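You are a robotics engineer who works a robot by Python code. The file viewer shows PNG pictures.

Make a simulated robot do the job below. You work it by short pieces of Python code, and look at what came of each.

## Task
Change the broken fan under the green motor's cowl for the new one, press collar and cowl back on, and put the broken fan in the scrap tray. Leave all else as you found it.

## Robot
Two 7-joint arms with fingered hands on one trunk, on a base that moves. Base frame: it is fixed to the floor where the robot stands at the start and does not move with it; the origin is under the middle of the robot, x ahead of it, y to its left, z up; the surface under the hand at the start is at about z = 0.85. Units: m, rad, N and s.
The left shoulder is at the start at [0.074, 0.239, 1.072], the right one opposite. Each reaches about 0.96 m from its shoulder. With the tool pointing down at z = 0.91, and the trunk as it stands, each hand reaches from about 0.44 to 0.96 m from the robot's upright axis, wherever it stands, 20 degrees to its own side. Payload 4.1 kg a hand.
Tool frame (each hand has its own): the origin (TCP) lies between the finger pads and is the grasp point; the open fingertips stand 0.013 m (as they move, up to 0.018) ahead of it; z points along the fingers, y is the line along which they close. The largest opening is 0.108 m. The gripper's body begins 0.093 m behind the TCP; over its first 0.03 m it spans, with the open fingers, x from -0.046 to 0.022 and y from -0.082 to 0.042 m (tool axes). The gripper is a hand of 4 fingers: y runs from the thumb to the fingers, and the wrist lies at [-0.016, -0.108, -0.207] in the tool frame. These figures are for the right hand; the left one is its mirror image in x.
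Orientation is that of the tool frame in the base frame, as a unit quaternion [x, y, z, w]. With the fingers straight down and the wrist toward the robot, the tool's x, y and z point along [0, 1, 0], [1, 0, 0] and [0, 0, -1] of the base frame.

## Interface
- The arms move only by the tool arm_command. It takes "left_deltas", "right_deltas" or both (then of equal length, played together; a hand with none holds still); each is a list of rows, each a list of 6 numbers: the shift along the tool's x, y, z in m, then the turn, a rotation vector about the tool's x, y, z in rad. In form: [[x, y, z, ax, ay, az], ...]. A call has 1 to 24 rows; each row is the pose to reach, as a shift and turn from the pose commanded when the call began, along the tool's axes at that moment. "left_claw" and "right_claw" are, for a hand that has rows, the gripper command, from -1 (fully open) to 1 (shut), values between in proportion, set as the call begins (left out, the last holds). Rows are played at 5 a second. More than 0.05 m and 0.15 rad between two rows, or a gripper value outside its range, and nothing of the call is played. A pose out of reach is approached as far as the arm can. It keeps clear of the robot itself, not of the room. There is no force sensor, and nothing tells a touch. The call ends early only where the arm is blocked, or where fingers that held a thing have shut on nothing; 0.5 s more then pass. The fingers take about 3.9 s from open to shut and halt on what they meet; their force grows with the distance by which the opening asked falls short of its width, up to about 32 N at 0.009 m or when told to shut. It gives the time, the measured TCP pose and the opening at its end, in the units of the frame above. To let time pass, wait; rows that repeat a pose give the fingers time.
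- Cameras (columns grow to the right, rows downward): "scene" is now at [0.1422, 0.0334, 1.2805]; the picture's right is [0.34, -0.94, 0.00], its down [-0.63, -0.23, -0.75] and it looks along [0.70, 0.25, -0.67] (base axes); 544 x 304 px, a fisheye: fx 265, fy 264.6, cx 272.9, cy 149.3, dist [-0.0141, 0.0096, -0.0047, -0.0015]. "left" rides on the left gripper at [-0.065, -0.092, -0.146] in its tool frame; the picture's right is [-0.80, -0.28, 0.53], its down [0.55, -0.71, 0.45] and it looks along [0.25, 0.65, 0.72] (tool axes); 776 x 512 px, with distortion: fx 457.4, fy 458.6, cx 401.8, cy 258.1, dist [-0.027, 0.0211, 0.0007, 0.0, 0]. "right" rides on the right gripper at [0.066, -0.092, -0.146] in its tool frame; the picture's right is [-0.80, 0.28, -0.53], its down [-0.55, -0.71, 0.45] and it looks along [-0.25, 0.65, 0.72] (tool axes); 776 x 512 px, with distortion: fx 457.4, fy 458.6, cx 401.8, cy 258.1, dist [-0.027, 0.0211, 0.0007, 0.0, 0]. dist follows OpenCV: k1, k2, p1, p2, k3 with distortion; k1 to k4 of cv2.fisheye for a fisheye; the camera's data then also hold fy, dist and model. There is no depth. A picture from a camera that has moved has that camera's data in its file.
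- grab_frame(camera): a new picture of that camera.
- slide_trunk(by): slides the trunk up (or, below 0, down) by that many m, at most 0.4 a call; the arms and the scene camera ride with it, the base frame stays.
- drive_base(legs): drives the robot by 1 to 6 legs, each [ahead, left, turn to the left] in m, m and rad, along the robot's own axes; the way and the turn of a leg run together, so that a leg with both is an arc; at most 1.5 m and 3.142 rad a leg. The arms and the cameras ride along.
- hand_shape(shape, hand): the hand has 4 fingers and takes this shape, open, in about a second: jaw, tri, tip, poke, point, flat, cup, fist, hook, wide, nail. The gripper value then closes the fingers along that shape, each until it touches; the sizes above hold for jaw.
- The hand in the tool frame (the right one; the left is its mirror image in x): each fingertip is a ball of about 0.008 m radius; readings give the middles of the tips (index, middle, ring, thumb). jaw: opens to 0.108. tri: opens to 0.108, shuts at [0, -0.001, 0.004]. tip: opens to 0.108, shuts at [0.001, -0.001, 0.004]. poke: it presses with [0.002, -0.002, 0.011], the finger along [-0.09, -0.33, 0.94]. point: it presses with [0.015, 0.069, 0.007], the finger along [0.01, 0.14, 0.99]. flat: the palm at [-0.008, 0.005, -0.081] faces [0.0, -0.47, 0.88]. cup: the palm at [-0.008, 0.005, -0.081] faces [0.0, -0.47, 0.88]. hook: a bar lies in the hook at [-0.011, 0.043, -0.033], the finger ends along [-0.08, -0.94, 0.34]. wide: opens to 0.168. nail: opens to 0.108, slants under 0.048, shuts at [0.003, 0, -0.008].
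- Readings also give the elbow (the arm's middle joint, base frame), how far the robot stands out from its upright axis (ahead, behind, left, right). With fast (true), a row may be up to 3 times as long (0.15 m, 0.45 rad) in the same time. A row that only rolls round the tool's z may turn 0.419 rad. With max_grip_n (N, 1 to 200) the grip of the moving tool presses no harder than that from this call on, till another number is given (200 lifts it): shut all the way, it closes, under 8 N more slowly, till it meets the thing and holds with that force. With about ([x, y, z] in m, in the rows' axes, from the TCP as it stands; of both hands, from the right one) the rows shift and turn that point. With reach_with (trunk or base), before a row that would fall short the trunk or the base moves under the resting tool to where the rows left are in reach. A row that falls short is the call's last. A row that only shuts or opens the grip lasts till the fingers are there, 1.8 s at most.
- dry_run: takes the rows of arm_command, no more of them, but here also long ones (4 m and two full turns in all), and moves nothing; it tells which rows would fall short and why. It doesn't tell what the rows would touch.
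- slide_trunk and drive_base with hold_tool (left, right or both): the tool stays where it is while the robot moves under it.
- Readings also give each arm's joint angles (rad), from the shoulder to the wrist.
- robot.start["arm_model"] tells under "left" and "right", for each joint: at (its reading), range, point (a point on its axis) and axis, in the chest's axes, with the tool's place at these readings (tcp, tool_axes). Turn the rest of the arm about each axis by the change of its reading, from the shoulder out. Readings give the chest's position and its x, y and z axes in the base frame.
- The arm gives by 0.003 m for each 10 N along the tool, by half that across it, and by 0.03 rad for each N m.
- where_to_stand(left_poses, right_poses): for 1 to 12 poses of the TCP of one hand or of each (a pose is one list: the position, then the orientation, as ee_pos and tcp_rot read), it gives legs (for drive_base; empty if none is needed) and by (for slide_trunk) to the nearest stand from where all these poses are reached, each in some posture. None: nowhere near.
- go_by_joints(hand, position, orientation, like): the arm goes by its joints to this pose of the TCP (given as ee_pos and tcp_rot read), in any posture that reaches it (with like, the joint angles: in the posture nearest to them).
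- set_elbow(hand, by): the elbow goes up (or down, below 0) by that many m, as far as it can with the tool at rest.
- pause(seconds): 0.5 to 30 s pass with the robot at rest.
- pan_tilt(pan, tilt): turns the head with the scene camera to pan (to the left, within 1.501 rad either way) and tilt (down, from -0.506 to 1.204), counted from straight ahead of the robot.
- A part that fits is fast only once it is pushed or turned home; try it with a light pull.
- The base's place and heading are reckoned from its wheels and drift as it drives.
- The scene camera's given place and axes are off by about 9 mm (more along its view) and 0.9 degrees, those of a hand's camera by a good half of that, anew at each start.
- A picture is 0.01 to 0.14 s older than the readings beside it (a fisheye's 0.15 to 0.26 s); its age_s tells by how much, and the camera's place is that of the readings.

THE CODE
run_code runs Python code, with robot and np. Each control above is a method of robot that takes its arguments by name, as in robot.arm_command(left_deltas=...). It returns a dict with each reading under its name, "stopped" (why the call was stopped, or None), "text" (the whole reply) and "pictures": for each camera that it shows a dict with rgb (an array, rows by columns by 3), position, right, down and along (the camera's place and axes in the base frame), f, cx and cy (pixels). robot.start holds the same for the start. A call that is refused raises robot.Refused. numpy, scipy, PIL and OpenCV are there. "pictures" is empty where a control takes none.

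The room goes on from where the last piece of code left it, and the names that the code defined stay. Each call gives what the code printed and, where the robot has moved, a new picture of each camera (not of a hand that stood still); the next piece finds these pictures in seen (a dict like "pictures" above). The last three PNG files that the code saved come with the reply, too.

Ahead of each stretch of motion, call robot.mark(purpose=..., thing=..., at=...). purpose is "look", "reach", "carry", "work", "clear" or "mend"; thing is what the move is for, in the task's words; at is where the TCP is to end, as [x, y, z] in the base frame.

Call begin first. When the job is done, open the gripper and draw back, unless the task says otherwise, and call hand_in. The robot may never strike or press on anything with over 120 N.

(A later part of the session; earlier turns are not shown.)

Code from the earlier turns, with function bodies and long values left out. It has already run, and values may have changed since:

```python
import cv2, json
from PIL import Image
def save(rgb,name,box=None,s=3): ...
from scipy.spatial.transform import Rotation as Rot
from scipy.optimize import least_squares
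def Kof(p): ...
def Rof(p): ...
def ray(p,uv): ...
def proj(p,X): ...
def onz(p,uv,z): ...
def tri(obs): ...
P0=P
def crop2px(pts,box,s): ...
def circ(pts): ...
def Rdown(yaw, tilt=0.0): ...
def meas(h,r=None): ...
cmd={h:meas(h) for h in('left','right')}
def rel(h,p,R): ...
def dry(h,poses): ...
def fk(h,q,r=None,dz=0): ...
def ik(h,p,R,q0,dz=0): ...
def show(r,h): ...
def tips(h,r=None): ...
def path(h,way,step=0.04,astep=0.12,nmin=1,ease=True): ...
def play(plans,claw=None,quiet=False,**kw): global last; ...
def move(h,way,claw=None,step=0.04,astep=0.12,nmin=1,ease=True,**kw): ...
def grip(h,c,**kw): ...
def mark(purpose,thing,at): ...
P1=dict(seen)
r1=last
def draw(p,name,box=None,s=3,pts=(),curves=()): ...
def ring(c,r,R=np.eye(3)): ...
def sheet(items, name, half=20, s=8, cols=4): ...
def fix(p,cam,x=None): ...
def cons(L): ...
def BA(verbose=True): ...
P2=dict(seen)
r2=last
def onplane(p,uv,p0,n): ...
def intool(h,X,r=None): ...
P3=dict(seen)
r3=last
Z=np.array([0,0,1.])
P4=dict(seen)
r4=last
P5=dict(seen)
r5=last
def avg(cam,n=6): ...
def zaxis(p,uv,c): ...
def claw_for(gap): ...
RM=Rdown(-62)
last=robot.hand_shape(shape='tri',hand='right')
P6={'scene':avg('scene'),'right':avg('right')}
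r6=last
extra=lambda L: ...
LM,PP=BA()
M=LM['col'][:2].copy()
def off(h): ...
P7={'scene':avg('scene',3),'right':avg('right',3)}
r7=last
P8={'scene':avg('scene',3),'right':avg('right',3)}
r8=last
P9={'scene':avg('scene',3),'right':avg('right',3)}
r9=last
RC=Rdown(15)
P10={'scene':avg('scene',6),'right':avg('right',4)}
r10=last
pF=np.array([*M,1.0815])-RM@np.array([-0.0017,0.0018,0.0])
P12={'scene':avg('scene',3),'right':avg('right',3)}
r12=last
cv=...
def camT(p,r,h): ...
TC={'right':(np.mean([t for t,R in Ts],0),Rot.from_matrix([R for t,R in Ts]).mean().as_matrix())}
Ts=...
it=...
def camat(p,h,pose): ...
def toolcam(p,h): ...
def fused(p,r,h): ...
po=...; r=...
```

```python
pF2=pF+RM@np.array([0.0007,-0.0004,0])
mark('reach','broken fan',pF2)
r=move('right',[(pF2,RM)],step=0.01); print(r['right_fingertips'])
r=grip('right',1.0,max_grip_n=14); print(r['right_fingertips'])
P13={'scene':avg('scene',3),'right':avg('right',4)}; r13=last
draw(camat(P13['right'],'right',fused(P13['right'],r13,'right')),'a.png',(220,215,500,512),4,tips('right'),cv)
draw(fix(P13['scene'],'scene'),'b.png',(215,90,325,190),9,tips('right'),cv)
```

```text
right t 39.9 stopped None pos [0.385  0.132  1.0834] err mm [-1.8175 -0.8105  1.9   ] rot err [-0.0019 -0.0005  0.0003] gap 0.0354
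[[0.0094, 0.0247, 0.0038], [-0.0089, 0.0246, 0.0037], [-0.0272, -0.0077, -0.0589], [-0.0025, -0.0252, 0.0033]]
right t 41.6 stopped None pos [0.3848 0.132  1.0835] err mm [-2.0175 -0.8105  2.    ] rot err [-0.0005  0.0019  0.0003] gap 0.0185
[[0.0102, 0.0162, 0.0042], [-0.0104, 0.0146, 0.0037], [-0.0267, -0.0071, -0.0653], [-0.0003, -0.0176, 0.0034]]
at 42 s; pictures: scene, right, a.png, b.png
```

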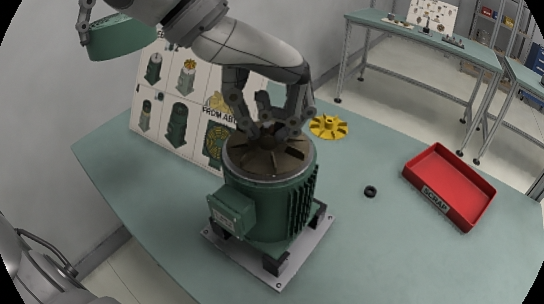

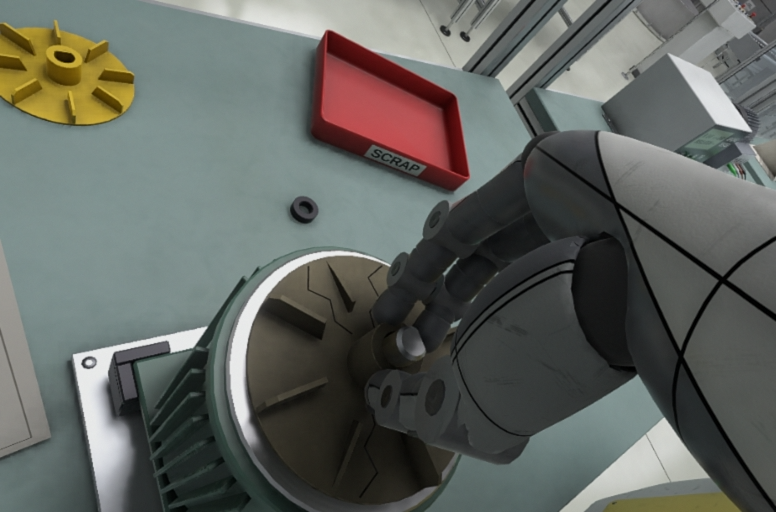

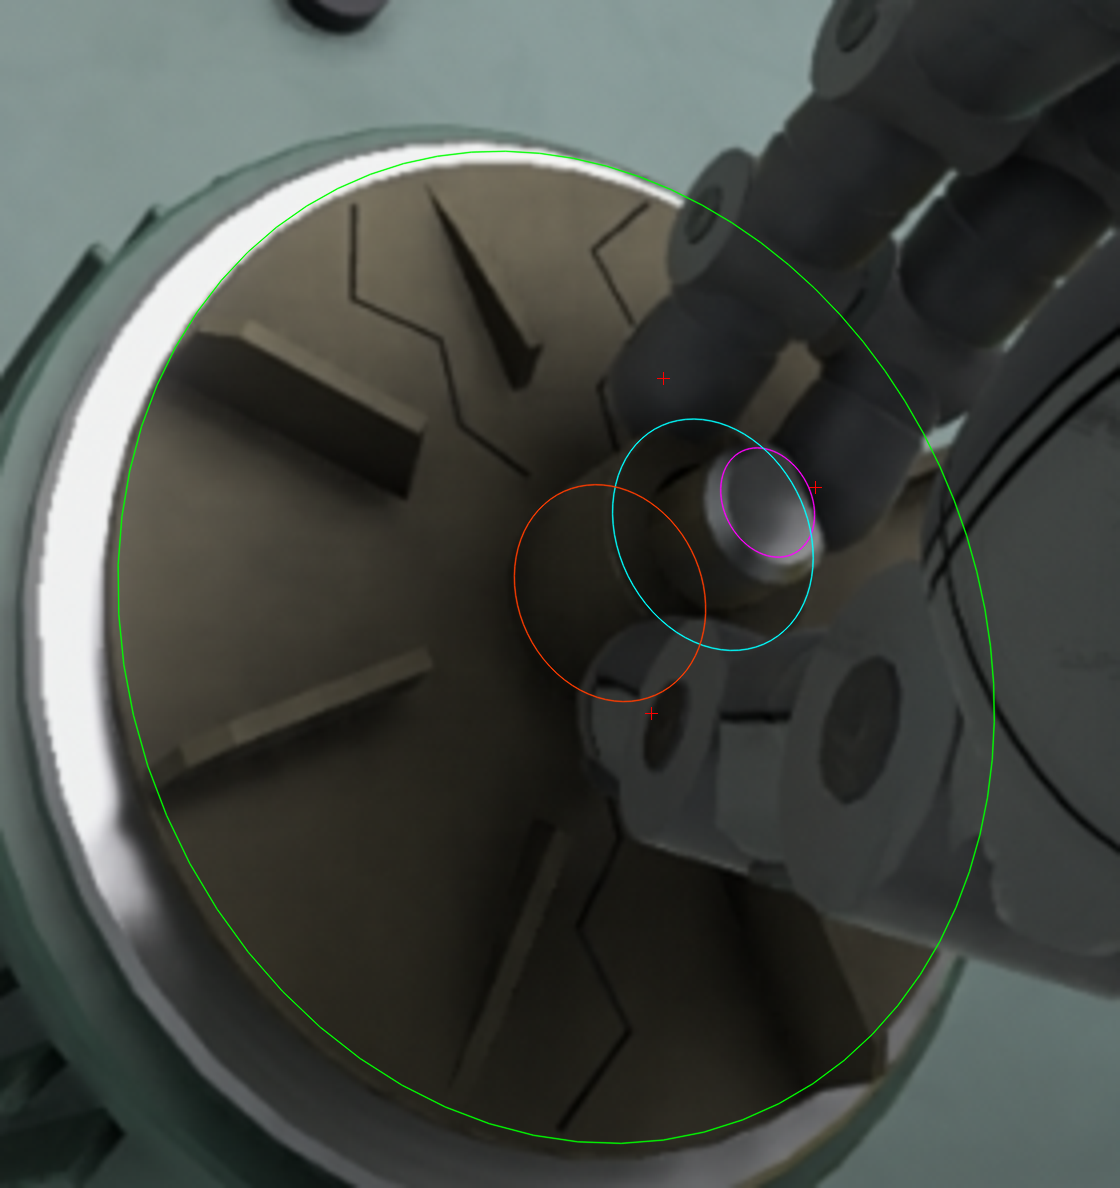

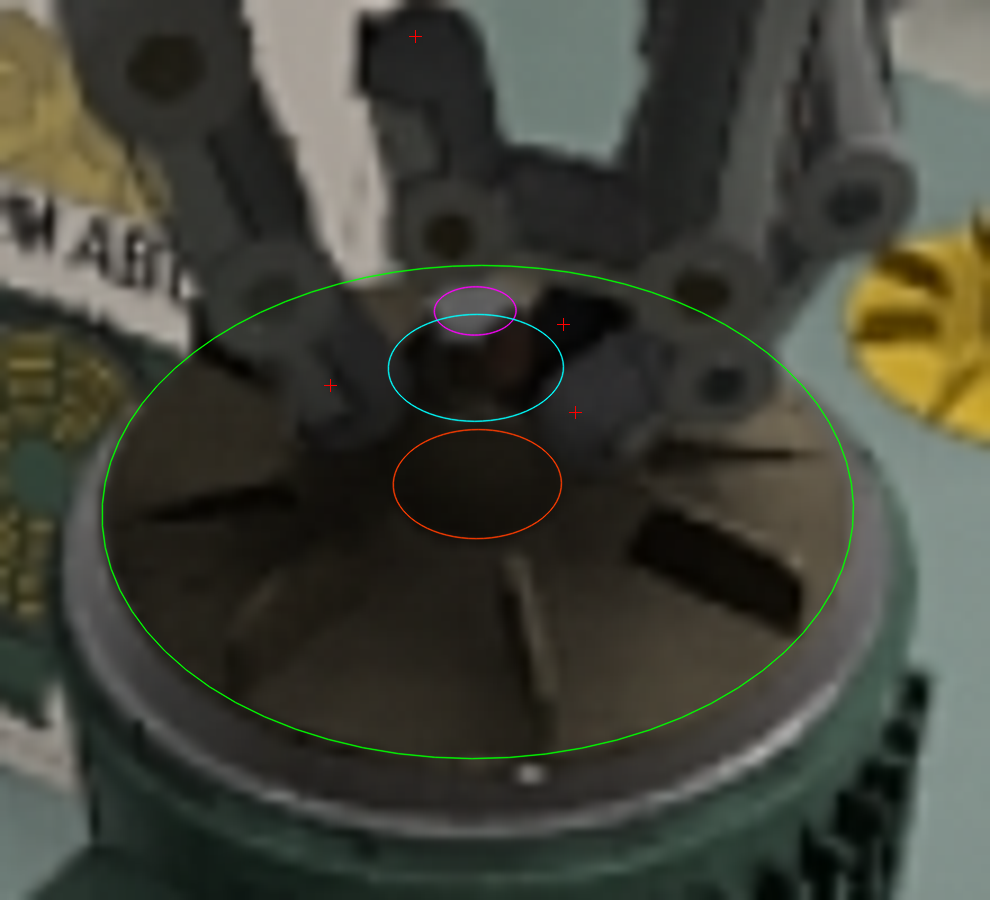

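```python
fan_cmd=cmd['right']
mark('work','broken fan',fan_cmd[0]+0.042*Z)
r=move('right',[(fan_cmd[0]+0.042*Z,RM)],step=0.005); print(r['right_fingertips'])
P14={'scene':avg('scene',3),'right':avg('right',4)}; r14=last
draw(camat(P14['right'],'right',fused(P14['right'],r14,'right')),'a.png',(180,215,500,512),4,tips('right'),[c+0.042*Z for c in cv])
draw(fix(P14['scene'],'scene'),'b.png',(205,60,335,190),8,tips('right'),[c+0.042*Z for c in cv])
```

```text
right t 44.2 stopped None pos [0.3864 0.1309 1.1236] err mm [-0.4175 -1.9105  0.1   ] rot err [-0.0005  0.0019  0.0003] gap 0.0171
[[0.0102, 0.0162, 0.0042], [-0.0096, 0.0158, 0.0043], [-0.0281, -0.0054, -0.0706], [-0.0003, -0.0176, 0.0034]]
at 44 s; pictures: scene, right, a.png, b.png
```

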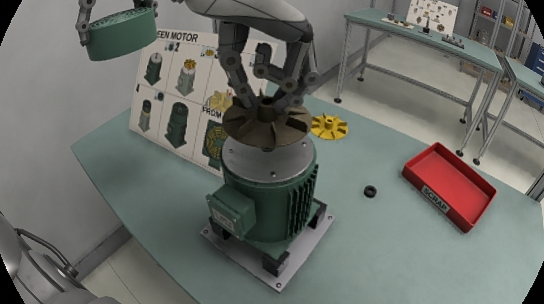

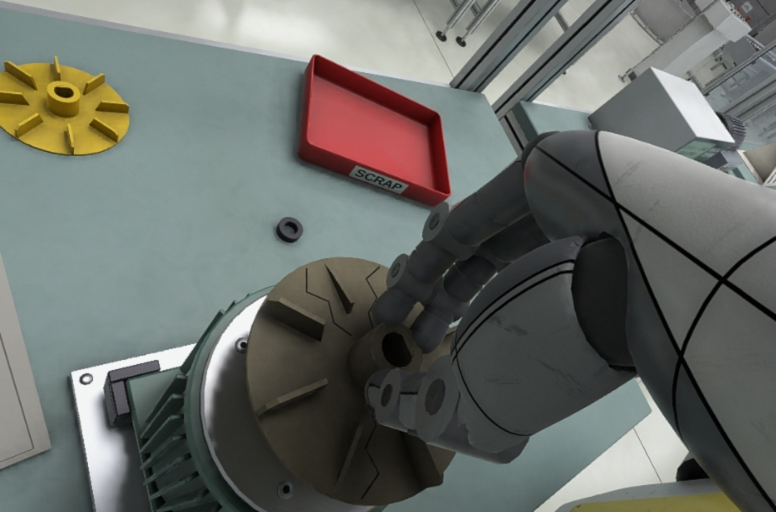

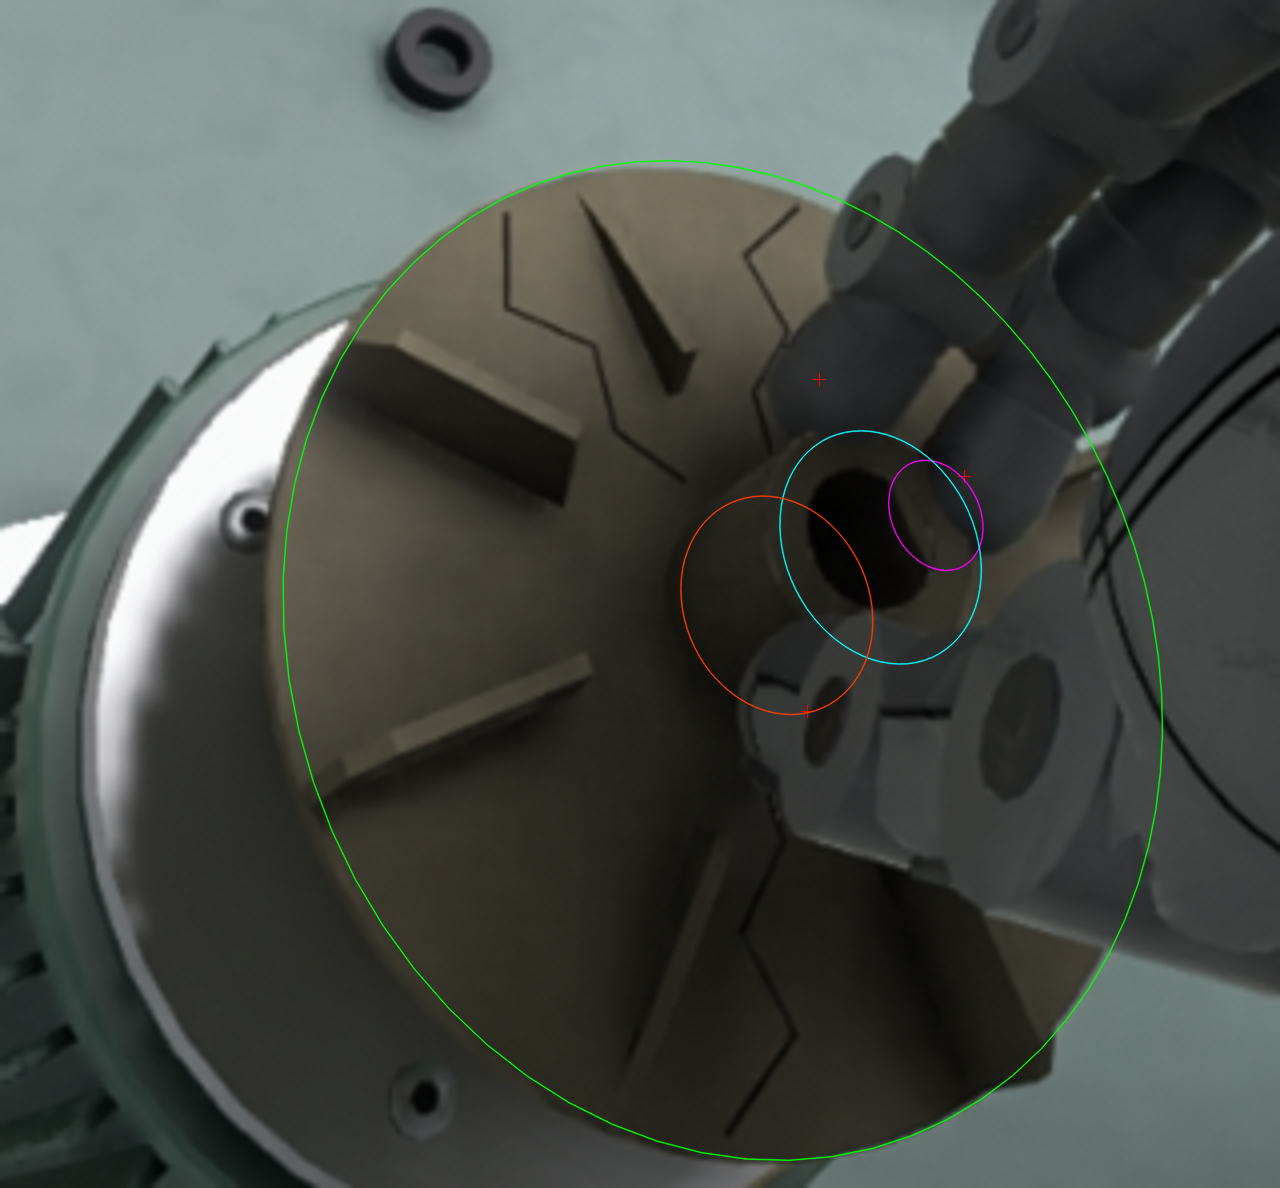

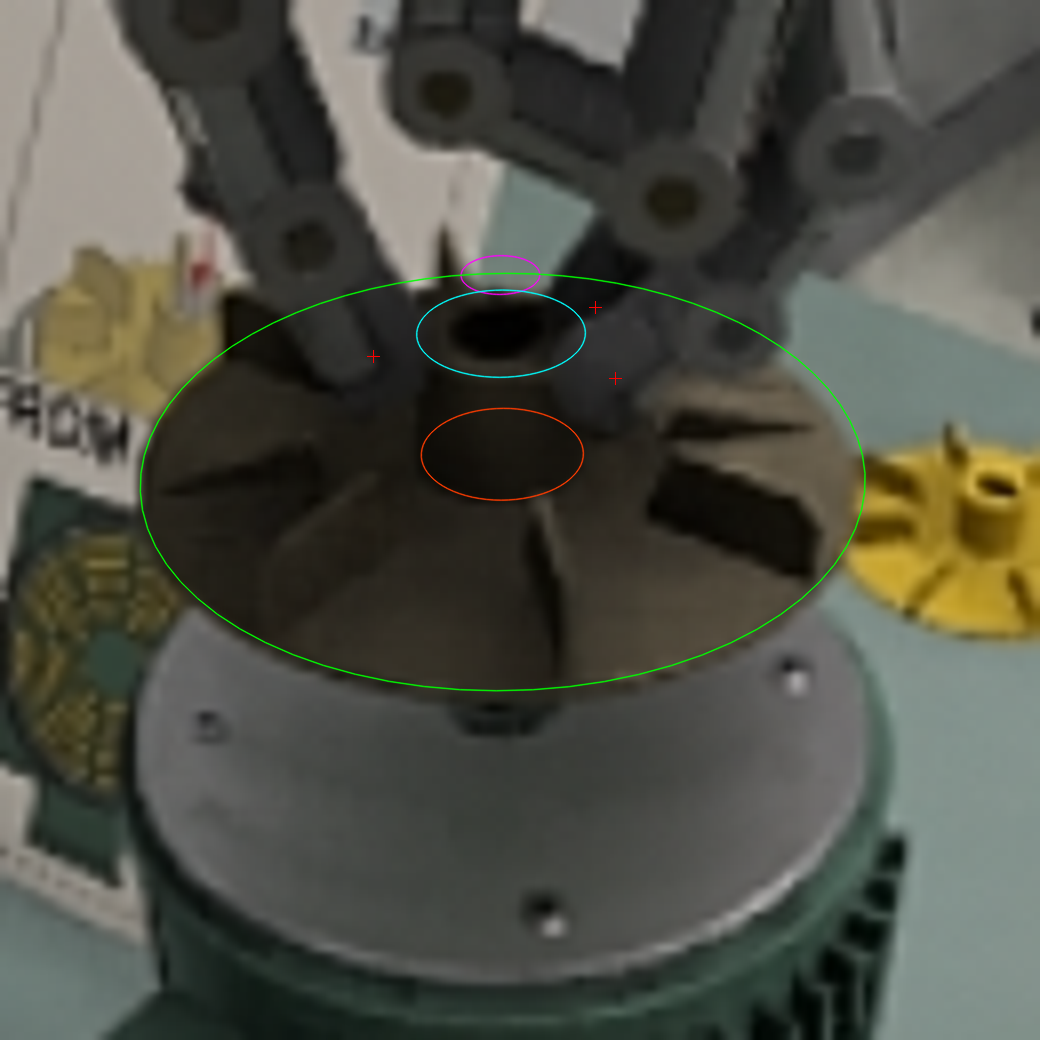

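```python
R14=camat(P14['right'],'right',fused(P14['right'],r14,'right'))
T=[tri([(R14,(306,142)),(PP['L1'],(547,138)),(PP['S0'],(405,164))]),tri([(R14,(314,56)),(PP['L1'],(526,53)),(PP['S0'],(437,142))]),tri([(R14,(440,114)),(PP['S0'],(496,191))]),tri([(R14,(449,193)),(PP['L1'],(763,42)),(PP['S0'],(472,226))])]
for t in T: print(t)
Tc=np.array([t[0] for t in T]); print(Tc.mean(0),np.linalg.norm(Tc-np.roll(Tc,1,0),axis=1))
print(dry('right',[([0.58,-0.2,1.05],Rdown(-20)),([*Tc.mean(0)[:2],0.88],Rdown(-10))]))
```

```text
(array([ 0.6215, -0.1207,  0.8797]), [array([ 0.7704, -0.0563]), array([-1.5621, -0.9414]), array([-0.39  ,  0.8467])])
(array([ 0.7442, -0.2232,  0.8822]), [array([ 0.2498, -0.2963]), array([-0.2412, -0.229 ]), array([-0.1755,  0.2755])])
(array([ 0.6076, -0.3896,  0.8841]), [array([-0.2973,  0.5261]), array([ 0.2288, -0.2778])])
(array([ 0.4866, -0.2912,  0.8797]), [array([-0.1547,  0.3479]), array([-0.6966,  3.3565]), array([ 1.3266, -0.8662])])
[ 0.615  -0.2562  0.8814] [0.2174 0.1599 0.2153 0.156 ]
every row is in reach
right fingertips at the last pose, as now bent (base frame): [[0.632, -0.25, 0.876], [0.627, -0.269, 0.876], [0.604, -0.284, 0.951], [0.597, -0.254, 0.877]]
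at 44 s; pictures: scene
```

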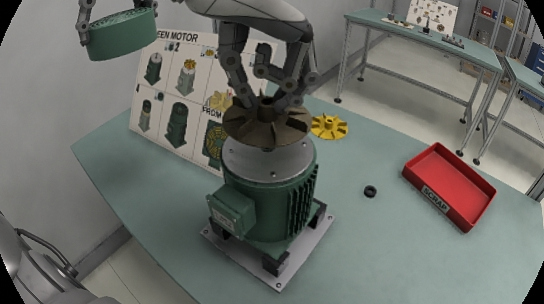

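```python
RT=Rdown(-10); pS=np.array([0.616,-0.254,0.879])
mark('carry','broken fan',pS)
r=move('right',[([0.43,0.05,1.135],Rdown(-52)),([0.57,-0.19,1.05],Rdown(-20)),([0.616,-0.254,0.94],RT),(pS+0.012*Z,RT)]); print(r['right_fingertips'])
r=move('right',[(pS,RT)],step=0.005); print(r['right_fingertips'])
```

```text
right t 48.0 stopped None pos [ 0.6134 -0.2561  0.892 ] err mm [-2.6 -2.1  1. ] rot err [ 0.      0.     -0.0053] gap 0.0174
[[0.0102, 0.0162, 0.0042], [-0.0096, 0.0158, 0.0043], [-0.0281, -0.0054, -0.0706], [-0.0003, -0.0176, 0.0034]]
right t 49.2 stopped None pos [ 0.6151 -0.2559  0.8805] err mm [-0.9 -1.9  1.5] rot err [ 0.0013 -0.0015 -0.0053] gap 0.0166
[[0.0101, 0.0142, 0.0028], [-0.009, 0.0144, 0.0038], [-0.0281, -0.0054, -0.0706], [-0.0003, -0.0176, 0.0034]]
at 49 s; pictures: scene, right
```

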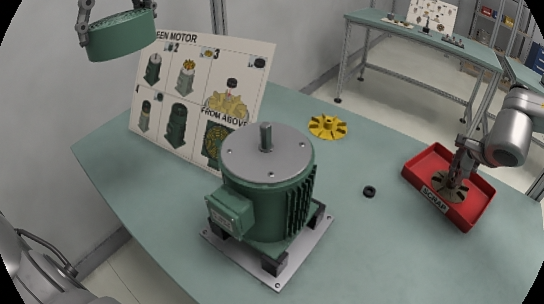

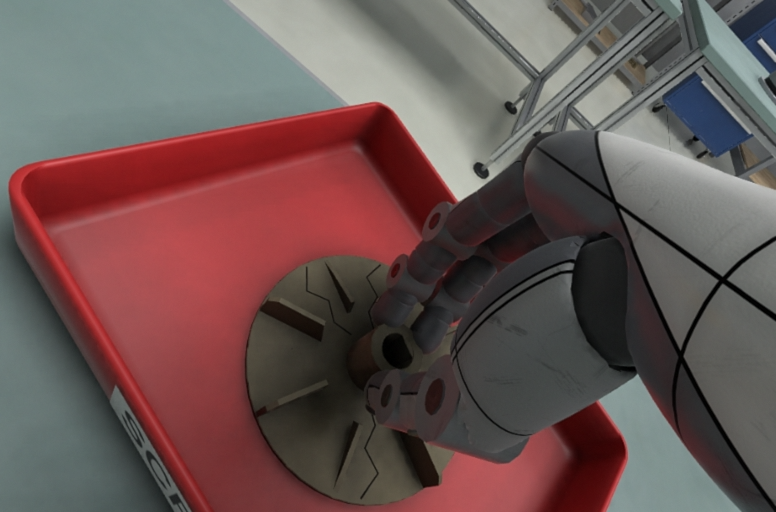

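```python
P15={'scene':avg('scene',6)}
mark('clear','broken fan',pS+0.06*Z)
r=grip('right',claw_for(0.033)); print(r['right_fingertips'])
RN=Rdown(28); H=LM['hub'].copy()
pN=H-RN@np.array([-0.0008,0.0014,0.0015])
mark('reach','new fan',pN)
r=move('right',[(pS+0.035*Z,RT),([0.635,-0.2,0.95],Rdown(-4)),([0.72,0.04,0.945],Rdown(22)),(pN+0.028*Z+[0.001,0.001,0],RN)])
P16={'scene':avg('scene',2),'right':avg('right',4)}; r16=last
po=fused(P16['right'],r16,'right'); print(po[0],cmd['right'][0]-po[0])
cn=[ring(H,0.007),ring(H,0.012),ring(H-[0,0,0.0212],0.012),ring(H-[0,0,0.0212],0.0537)]
draw(camat(P16['right'],'right',po),'a.png',(200,250,480,512),4,tips('right'),cn)
draw(fix(P15['scene'],'scene'),'b.png',(215,110,325,190),10,[],[ring(LM['col'],0.0055)])
```

```text
right t 51.0 stopped None pos [ 0.6151 -0.2561  0.8802] err mm [-0.9 -2.1  1.2] rot err [ 0.0013 -0.0015 -0.0053] gap 0.0333
[[0.0084, 0.0242, 0.0039], [-0.0088, 0.0241, 0.0037], [-0.0269, -0.0075, -0.0606], [-0.0021, -0.0256, 0.003]]
right t 54.0 stopped None pos [0.7333 0.0887 0.9046] err mm [-0.7228  0.5051  0.2548] rot err [-0.0034  0.0021 -0.0046] gap 0.0333
[0.733  0.0885 0.9043] [ 0.001  -0.0003  0.0001]
at 54 s; pictures: scene, right, a.png, b.png
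```

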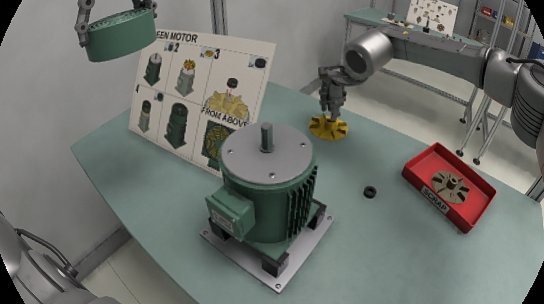

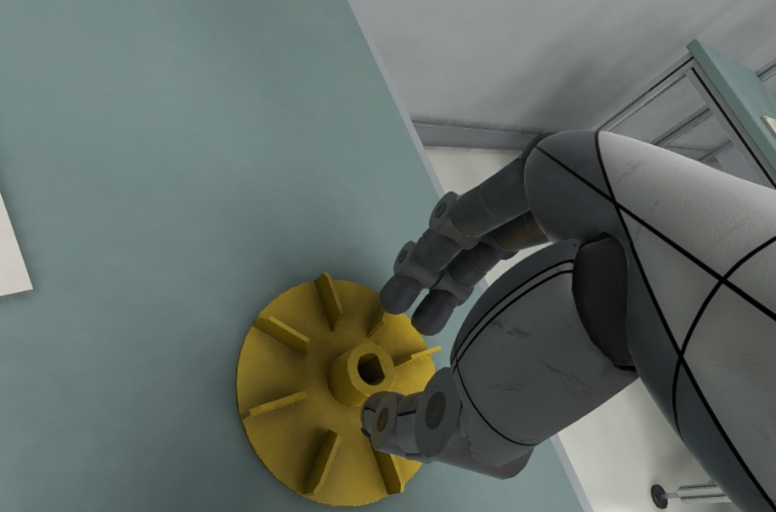

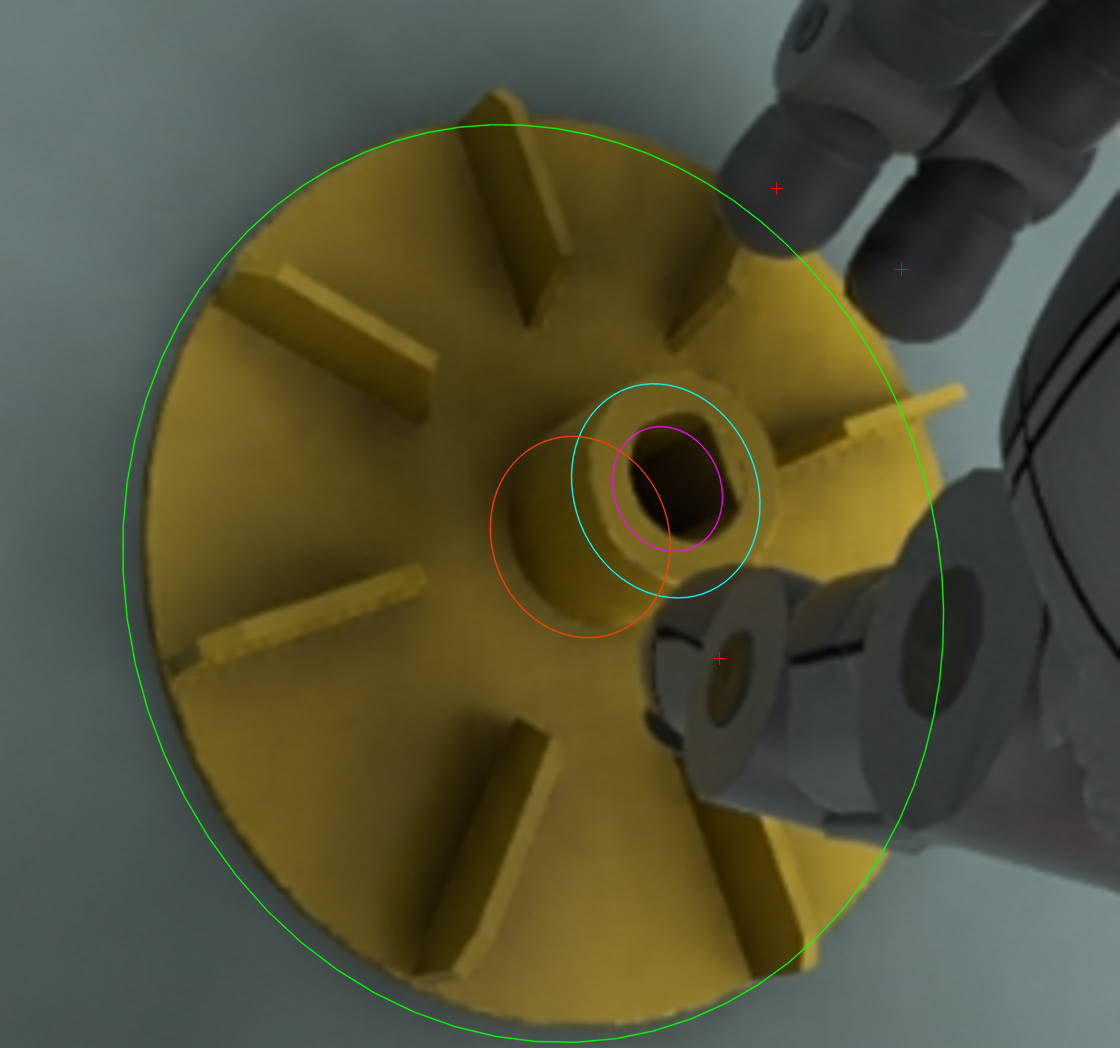

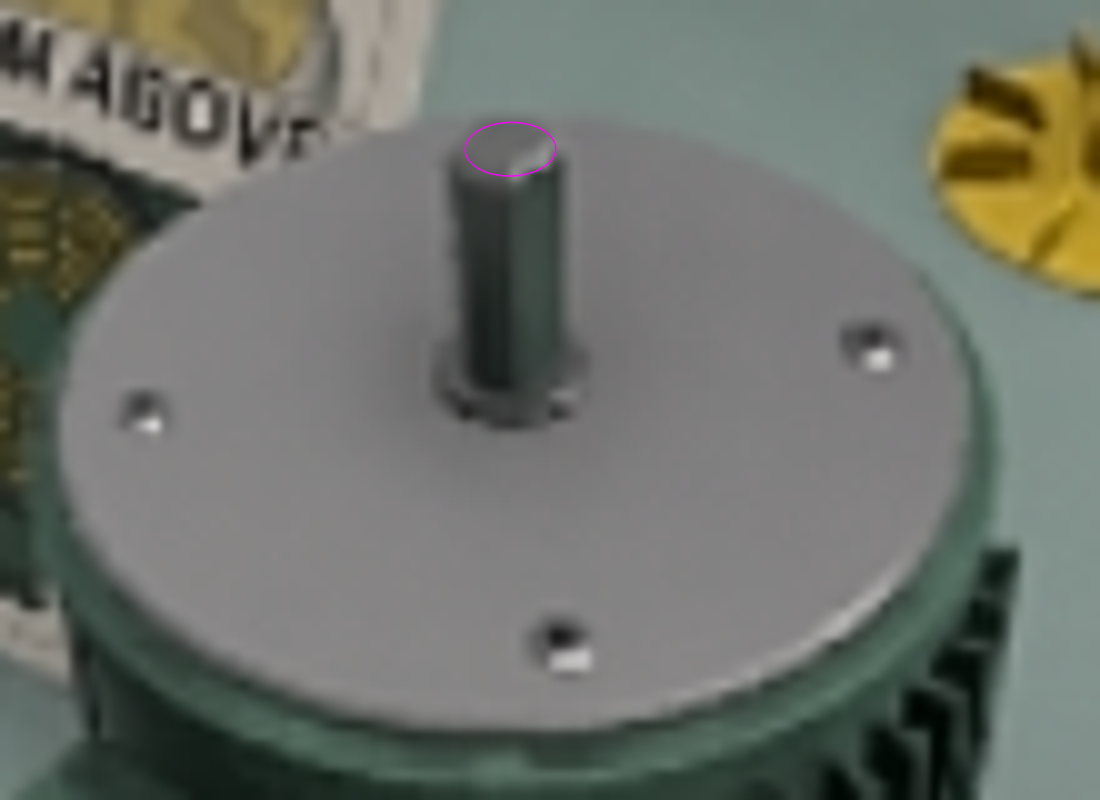

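```python
from scipy.ndimage import map_coordinates, gaussian_filter
def edges(p,X,Tn,rng=4,sig=0.8,thr=1.0):
    im=p.setdefault('_sm%g'%sig,gaussian_filter(np.sqrt(np.asarray(p['rgb'],float)+4)*16,(sig,sig,0)))
    u=proj(p,X); t=proj(p,X+Tn*1e-4)-u; t/=np.linalg.norm(t,axis=1)[:,None]; n=np.c_[-t[:,1],t[:,0]]
    s=np.arange(-rng-0.25,rng+0.26,0.25); q=u[:,None,:]+s[None,:,None]*n[:,None,:]
    v=0
    for k in(-1,0,1):
        qq=q+k*t[:,None,:]; v=v+np.stack([map_coordinates(im[...,c],[qq[...,1],qq[...,0]],order=3,prefilter=False,mode='nearest') for c in range(3)],-1)/3
    g=np.linalg.norm(v[:,2:]-v[:,:-2],axis=2)/0.5; i=g.argmax(1); ok=(i>0)&(i<g.shape[1]-1)&(g.max(1)>thr)
    ic=np.clip(i,1,g.shape[1]-2); a,b,c=[g[np.arange(len(g)),ic+k] for k in(-1,0,1)]
    d=s[1:-1][ic]+0.25*np.clip(0.5*(a-c)/(a-2*b+c-1e-9),-1,1)
    h,w=im.shape[:2]; ok&=(u[:,0]>rng)&(u[:,0]<w-rng-1)&(u[:,1]>rng)&(u[:,1]<h-rng-1)
    return u+d[:,None]*n,n,ok
def arc(r,z,a0=0,a1=360,n=72):
    a=np.radians(np.linspace(a0,a1,n,endpoint=False)); return np.c_[r*np.cos(a),r*np.sin(a),z+0*a],np.c_[-np.sin(a),np.cos(a),0*a]
def seg(a,b,n=8):
    a=np.array(a,float);b=np.array(b,float); t=np.linspace(0.1,0.9,n)[:,None]; return a+(b-a)*t,np.tile((b-a)/np.linalg.norm(b-a),(n,1))
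FANP=np.array([0.0537,0.0212,0.012,0.007,0.0083,0.001,0.0245,0.029])
def fanmodel(cam,g=None,blades=range(8)):
    Rd,hd,rh,rb,hb,t,r0,r1=FANP if g is None else g; o=[]
    X,T=arc(Rd,-hd,n=120); near=(X[:,:2]/Rd)@cam[:2]>0.0537; X[near,2]-=0.0018; o.append((X,T))
    o.append(arc(rh,0,n=36)); o.append(arc(rb,0,55,305,20))
    X,T=arc(rh,-hd,n=36); near=(X[:,:2]/rh)@cam[:2]>0.03; o.append((X[near],T[near]))
    for k in blades:
        e=np.array([np.cos(k*np.pi/4),np.sin(k*np.pi/4),0]); m=np.cross(Z,e); sd=np.sign(m@cam); m=m*sd
        o.append(seg(e*0.030-m*t-Z*hb,e*0.049-m*t-Z*hb))
        if abs(m@cam)>0.04:
            o.append(seg(e*0.030+m*t-Z*hb,e*0.049+m*t-Z*hb)); o.append(seg(e*0.026+m*t-Z*hd,e*0.052+m*t-Z*hd))
    return np.vstack([a for a,b in o]),np.vstack([b for a,b in o])
HANDR=np.array([(776,100),(520,125),(425,195),(383,255),(368,305),(372,325),(405,331),(414,340),(422,356),(415,366),(380,364),(360,385),(362,412),(374,428),(420,444),(512,470),(776,512)],np.int32)
HANDR_open=np.array([(776,100),(520,125),(430,185),(392,240),(375,295),(385,320),(408,320),(420,340),(445,340),(445,362),(420,388),(375,388),(356,410),(358,435),(375,457),(520,485),(776,512)],np.int32)
def inpoly(poly,u): return np.array([cv2.pointPolygonTest(poly,(float(a),float(b)),False)>=0 for a,b in u])
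def fitpose(views,model,t0,R0,rngs=(7,4,2.5,1.5),prior=(1,1,1,1,1,1),g0=None,gsig=None,name=None,box=None,s=4,thr=1.0):
    # views: list of (pic,mask polygon or None); model(cam_in_object,g)->(X,T)
    ng=0 if g0 is None else len(g0); x=np.zeros(6+ng)
    un=lambda x:(t0+x[:3],Rot.from_rotvec(x[3:6]).as_matrix()@R0,None if g0 is None else g0+x[6:])
    for rng in rngs:
        t,R,g=un(x); D=[]
        for p,poly in views:
            cam=R.T@(p['position']-t); X,T=model(cam,g); e,n,ok=edges(p,X@R.T+t,T@R.T,rng,thr=thr)
            if poly is not None: ok&=~inpoly(poly,e)
            D.append((p,cam,e,n,ok))
        def f(x):
            t,R,g=un(x); o=[]
            for p,cam,e,n,ok in D: o.append((((proj(p,model(cam,g)[0]@R.T+t)-e)*n).sum(1))[ok])
            r=np.concatenate(o); c=max(0.4,rng/5); r=np.sign(r)*c*np.sqrt(np.log1p((r/c)**2))
            return np.r_[r,x[:6]/np.array(prior),x[6:]/gsig if ng else []]
        so=least_squares(f,x,x_scale=0.001); x=so.x
    t,R,g=un(x); nn=sum(d[4].sum() for d in D)
    if name:
        p,cam,e,n,ok=D[0]; box=box or (200,230,500,512)
        im=np.array(Image.fromarray((255*(np.asarray(p['rgb'])/255.)**0.65).astype(np.uint8)).crop(box).resize(((box[2]-box[0])*s,(box[3]-box[1])*s),Image.BICUBIC))
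        for pts,col in((proj(p,model(cam,g)[0]@R.T+t),(255,0,255)),(e[ok],(0,255,0))):
            for u in (pts-box[:2]+0.5)*s-0.5: cv2.circle(im,(int(round(u[0])),int(round(u[1]))),2,col,-1)
        Image.fromarray(im).save(name)
    return t,R,g,(nn,np.median(np.abs(so.fun[:nn])))
Rz=lambda d:Rot.from_euler('z',d,degrees=True).as_matrix()
Rfan_t=RM.T@Rz(-107.05)
def rv(R,R0): return np.degrees(Rot.from_matrix(R@R0.T).as_rotvec())
t,R,g,q=fitpose([(toolcam(P16['right'],'right'),HANDR_open)],fanmodel,(H-po[0])@po[1]+[-0.001,0.002,0],po[1].T@Rz(-17.1),prior=(1,1,0.0003,0.003,0.003,1),g0=FANP,gsig=0.001,name='a.png')
print('new',t,rv(R,Rfan_t),g,q,'world',po[0]+po[1]@t,rv(po[1]@R,np.eye(3)))
t16,R16=t,R; FANP=g
old=lambda c,g:fanmodel(c,g,[0,3,4,6,7])
t14,R14f,_,q=fitpose([(toolcam(P14['right'],'right'),HANDR)],old,np.array([0,0.001,0.0025]),Rfan_t,name='b.png'); print('old',t14,rv(R14f,Rfan_t),q)
t13,R13f,_,q=fitpose([(toolcam(P13['right'],'right'),HANDR)],old,t14,R14f,rngs=(3,2,1.5)); print('old on shaft',t13,rv(R13f,Rfan_t),q)
```

```text
new [-0.0034  0.0033  0.0294] [-0.2377  0.0685  0.397 ] [0.0538 0.0217 0.0121 0.0071 0.0096 0.0002 0.0245 0.029 ] (np.int64(217), np.float64(0.29619950490376884)) world [0.7375 0.0869 0.8749] [ -0.0306  -0.0638 -17.7047]
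old [0.0003 0.0014 0.0011] [ 1.3446 -1.1052 -3.6312] (np.int64(130), np.float64(0.20588135790302525))
old on shaft [-0.0005  0.0015  0.0012] [ 0.9041  0.6225 -3.7297] (np.int64(141), np.float64(0.2562323836561811))
at 54 s; pictures: a.png, b.png
```

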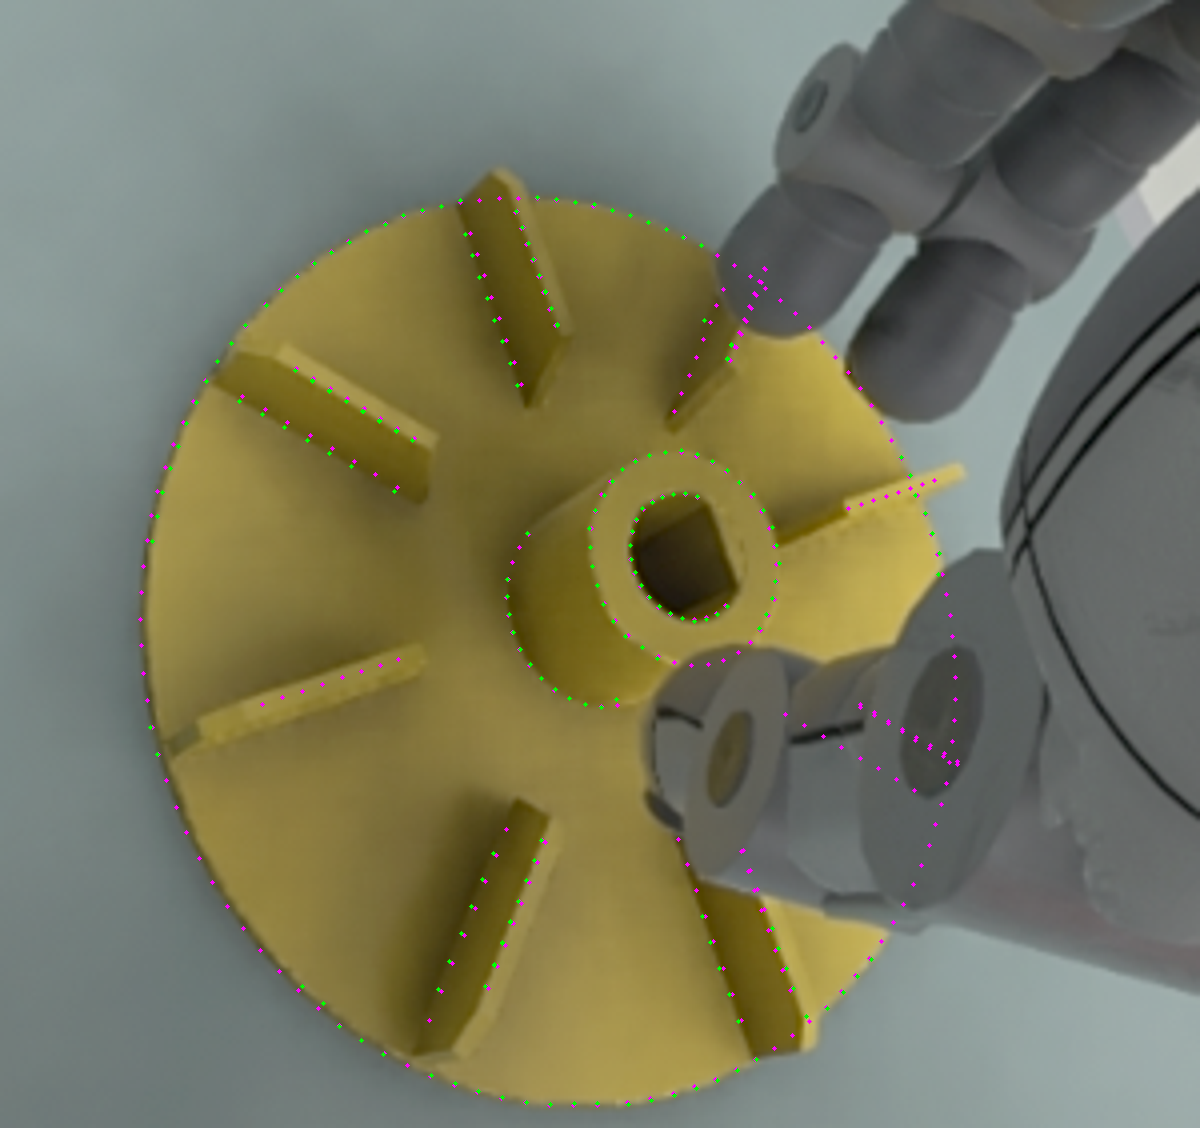

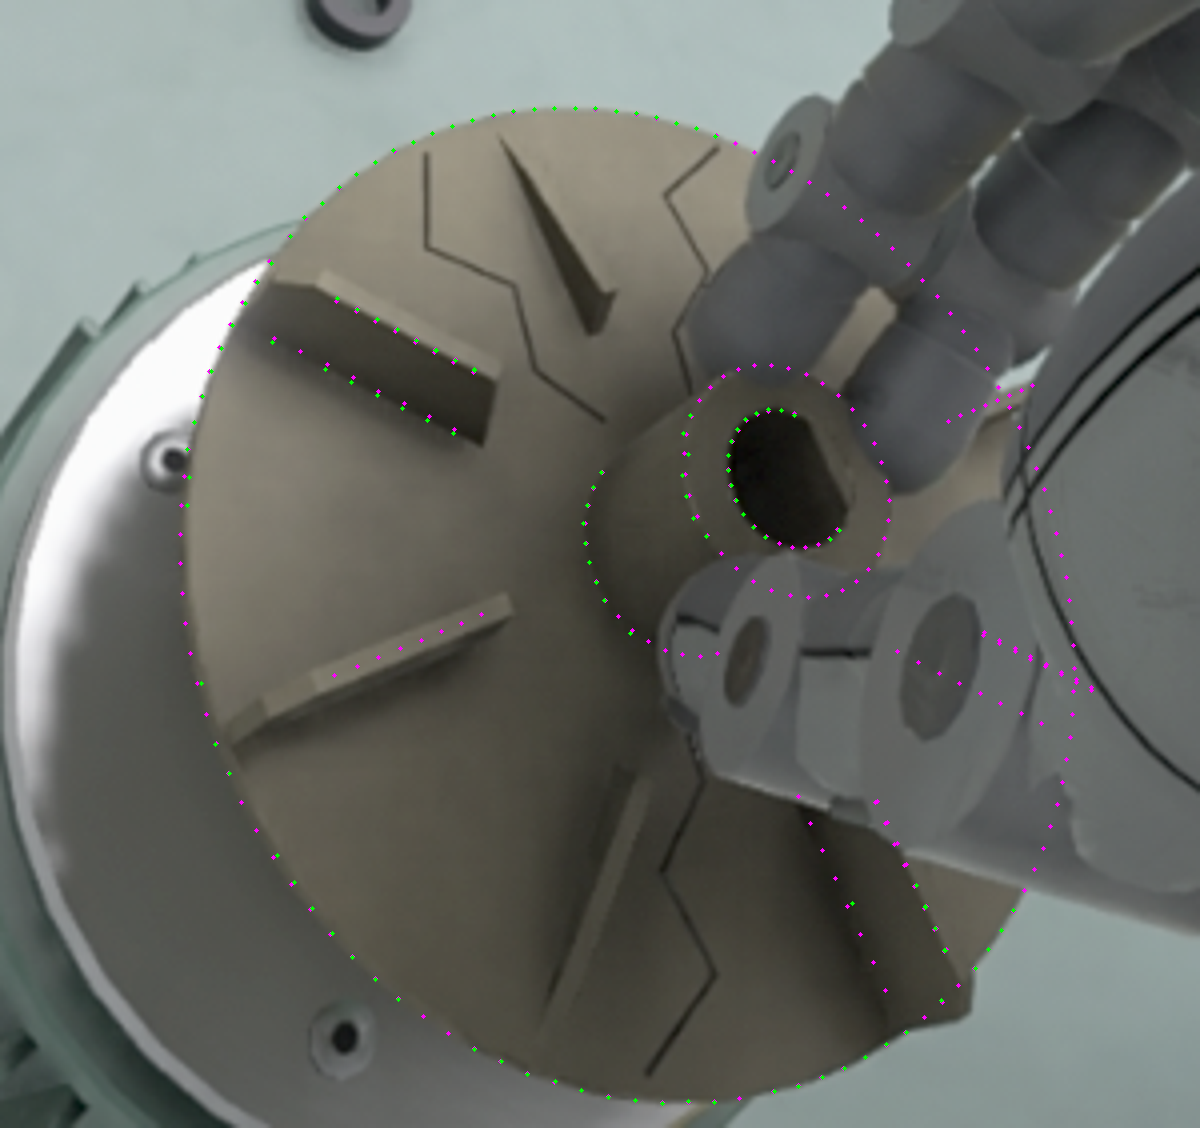

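```python
def fanmodel(cam,g=None,blades=range(8)):
    Rd,hd,rh,rb,hb=FANP if g is None else g; o=[]; t=0.001
    X,T=arc(Rd,-hd,n=120); near=(X[:,:2]/Rd)@cam[:2]>0.0537; X[near,2]-=0.0016; o.append((X,T))
    o.append(arc(rh,0,n=36)); o.append(arc(rb,0,55,305,20))
    X,T=arc(rh,-hd,n=36); near=(X[:,:2]/rh)@cam[:2]>0.03; o.append((X[near],T[near]))
    for k in blades:
        e=np.array([np.cos(k*np.pi/4),np.sin(k*np.pi/4),0]); m=np.cross(Z,e); sd=np.sign(m@cam); m=m*sd
        if abs(m@cam)>0.04:
            o.append(seg(e*0.030+m*t-Z*hb,e*0.049+m*t-Z*hb,12)); o.append(seg(e*0.026+m*t-Z*hd,e*0.052+m*t-Z*hd,6))
    return np.vstack([a for a,b in o]),np.vstack([b for a,b in o])
FANP=np.array([0.0538,0.0215,0.0121,0.0071,0.0083])
t16,R16,FANP,q=fitpose([(toolcam(P16['right'],'right'),HANDR_open)],fanmodel,t16,po[1].T@Rz(-17.1),rngs=(3,2,1.5),prior=(1,1,0.0003,0.003,0.003,1),g0=FANP,gsig=0.001,name='a.png')
print('new',t16,rv(R16,Rfan_t),FANP,q,'world',po[0]+po[1]@t16,rv(po[1]@R16,np.eye(3)))
t14,R14f,_,q=fitpose([(toolcam(P14['right'],'right'),HANDR)],old,t14,R14f,rngs=(3,2,1.5)); print('old',t14,rv(R14f,Rfan_t),q)
t13,R13f,_,q=fitpose([(toolcam(P13['right'],'right'),HANDR)],old,t14,R14f,rngs=(3,2,1.5),name='b.png'); print('old on shaft',t13,rv(R13f,Rfan_t),q)
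for n,p,r in [(6,P6,r6),(7,P7,r7),(9,P9,r9),(12,P12,r12)]:
    pp=fused(p['right'],r,'right')
    t,R,_,q=fitpose([(camat(p['right'],'right',pp),HANDR_open)],old,np.array([*M,1.0815]),Rz(-106),prior=(1,1,0.0005,0.01,0.01,1),name='c.png'); print(n,t,rv(R,Rz(-107.05)),q)
```

```text
new [-0.0035  0.0034  0.0294] [-0.1374  0.1619  0.2803] [0.0537 0.0212 0.0123 0.0072 0.008 ] (np.int64(212), np.float64(0.15374510622595713)) world [0.7376 0.0868 0.8748] [ -0.0147   0.073  -17.5882]
old [0.0003 0.0013 0.0009] [ 1.6583 -0.7669 -3.5027] (np.int64(135), np.float64(0.1372409037177107))
old on shaft [-0.0004  0.0015  0.001 ] [ 1.2462  0.7481 -3.1837] (np.int64(125), np.float64(0.17727342114133976))
6 [0.3865 0.1306 1.0812] [0.3531 0.1501 0.1944] (np.int64(137), np.float64(0.1312199252872323))
7 [0.3862 0.1304 1.0815] [-0.1595  0.2075 -0.3854] (np.int64(116), np.float64(0.19343227863988127))
9 [0.3857 0.1315 1.0813] [ 0.5693 -0.2853  0.2678] (np.int64(155), np.float64(0.21909580061437983))
12 [0.3862 0.1314 1.0813] [ 0.4216 -0.0276  0.1081] (np.int64(163), np.float64(0.17347097408001474))
at 54 s; pictures: a.png, b.png, c.png
```

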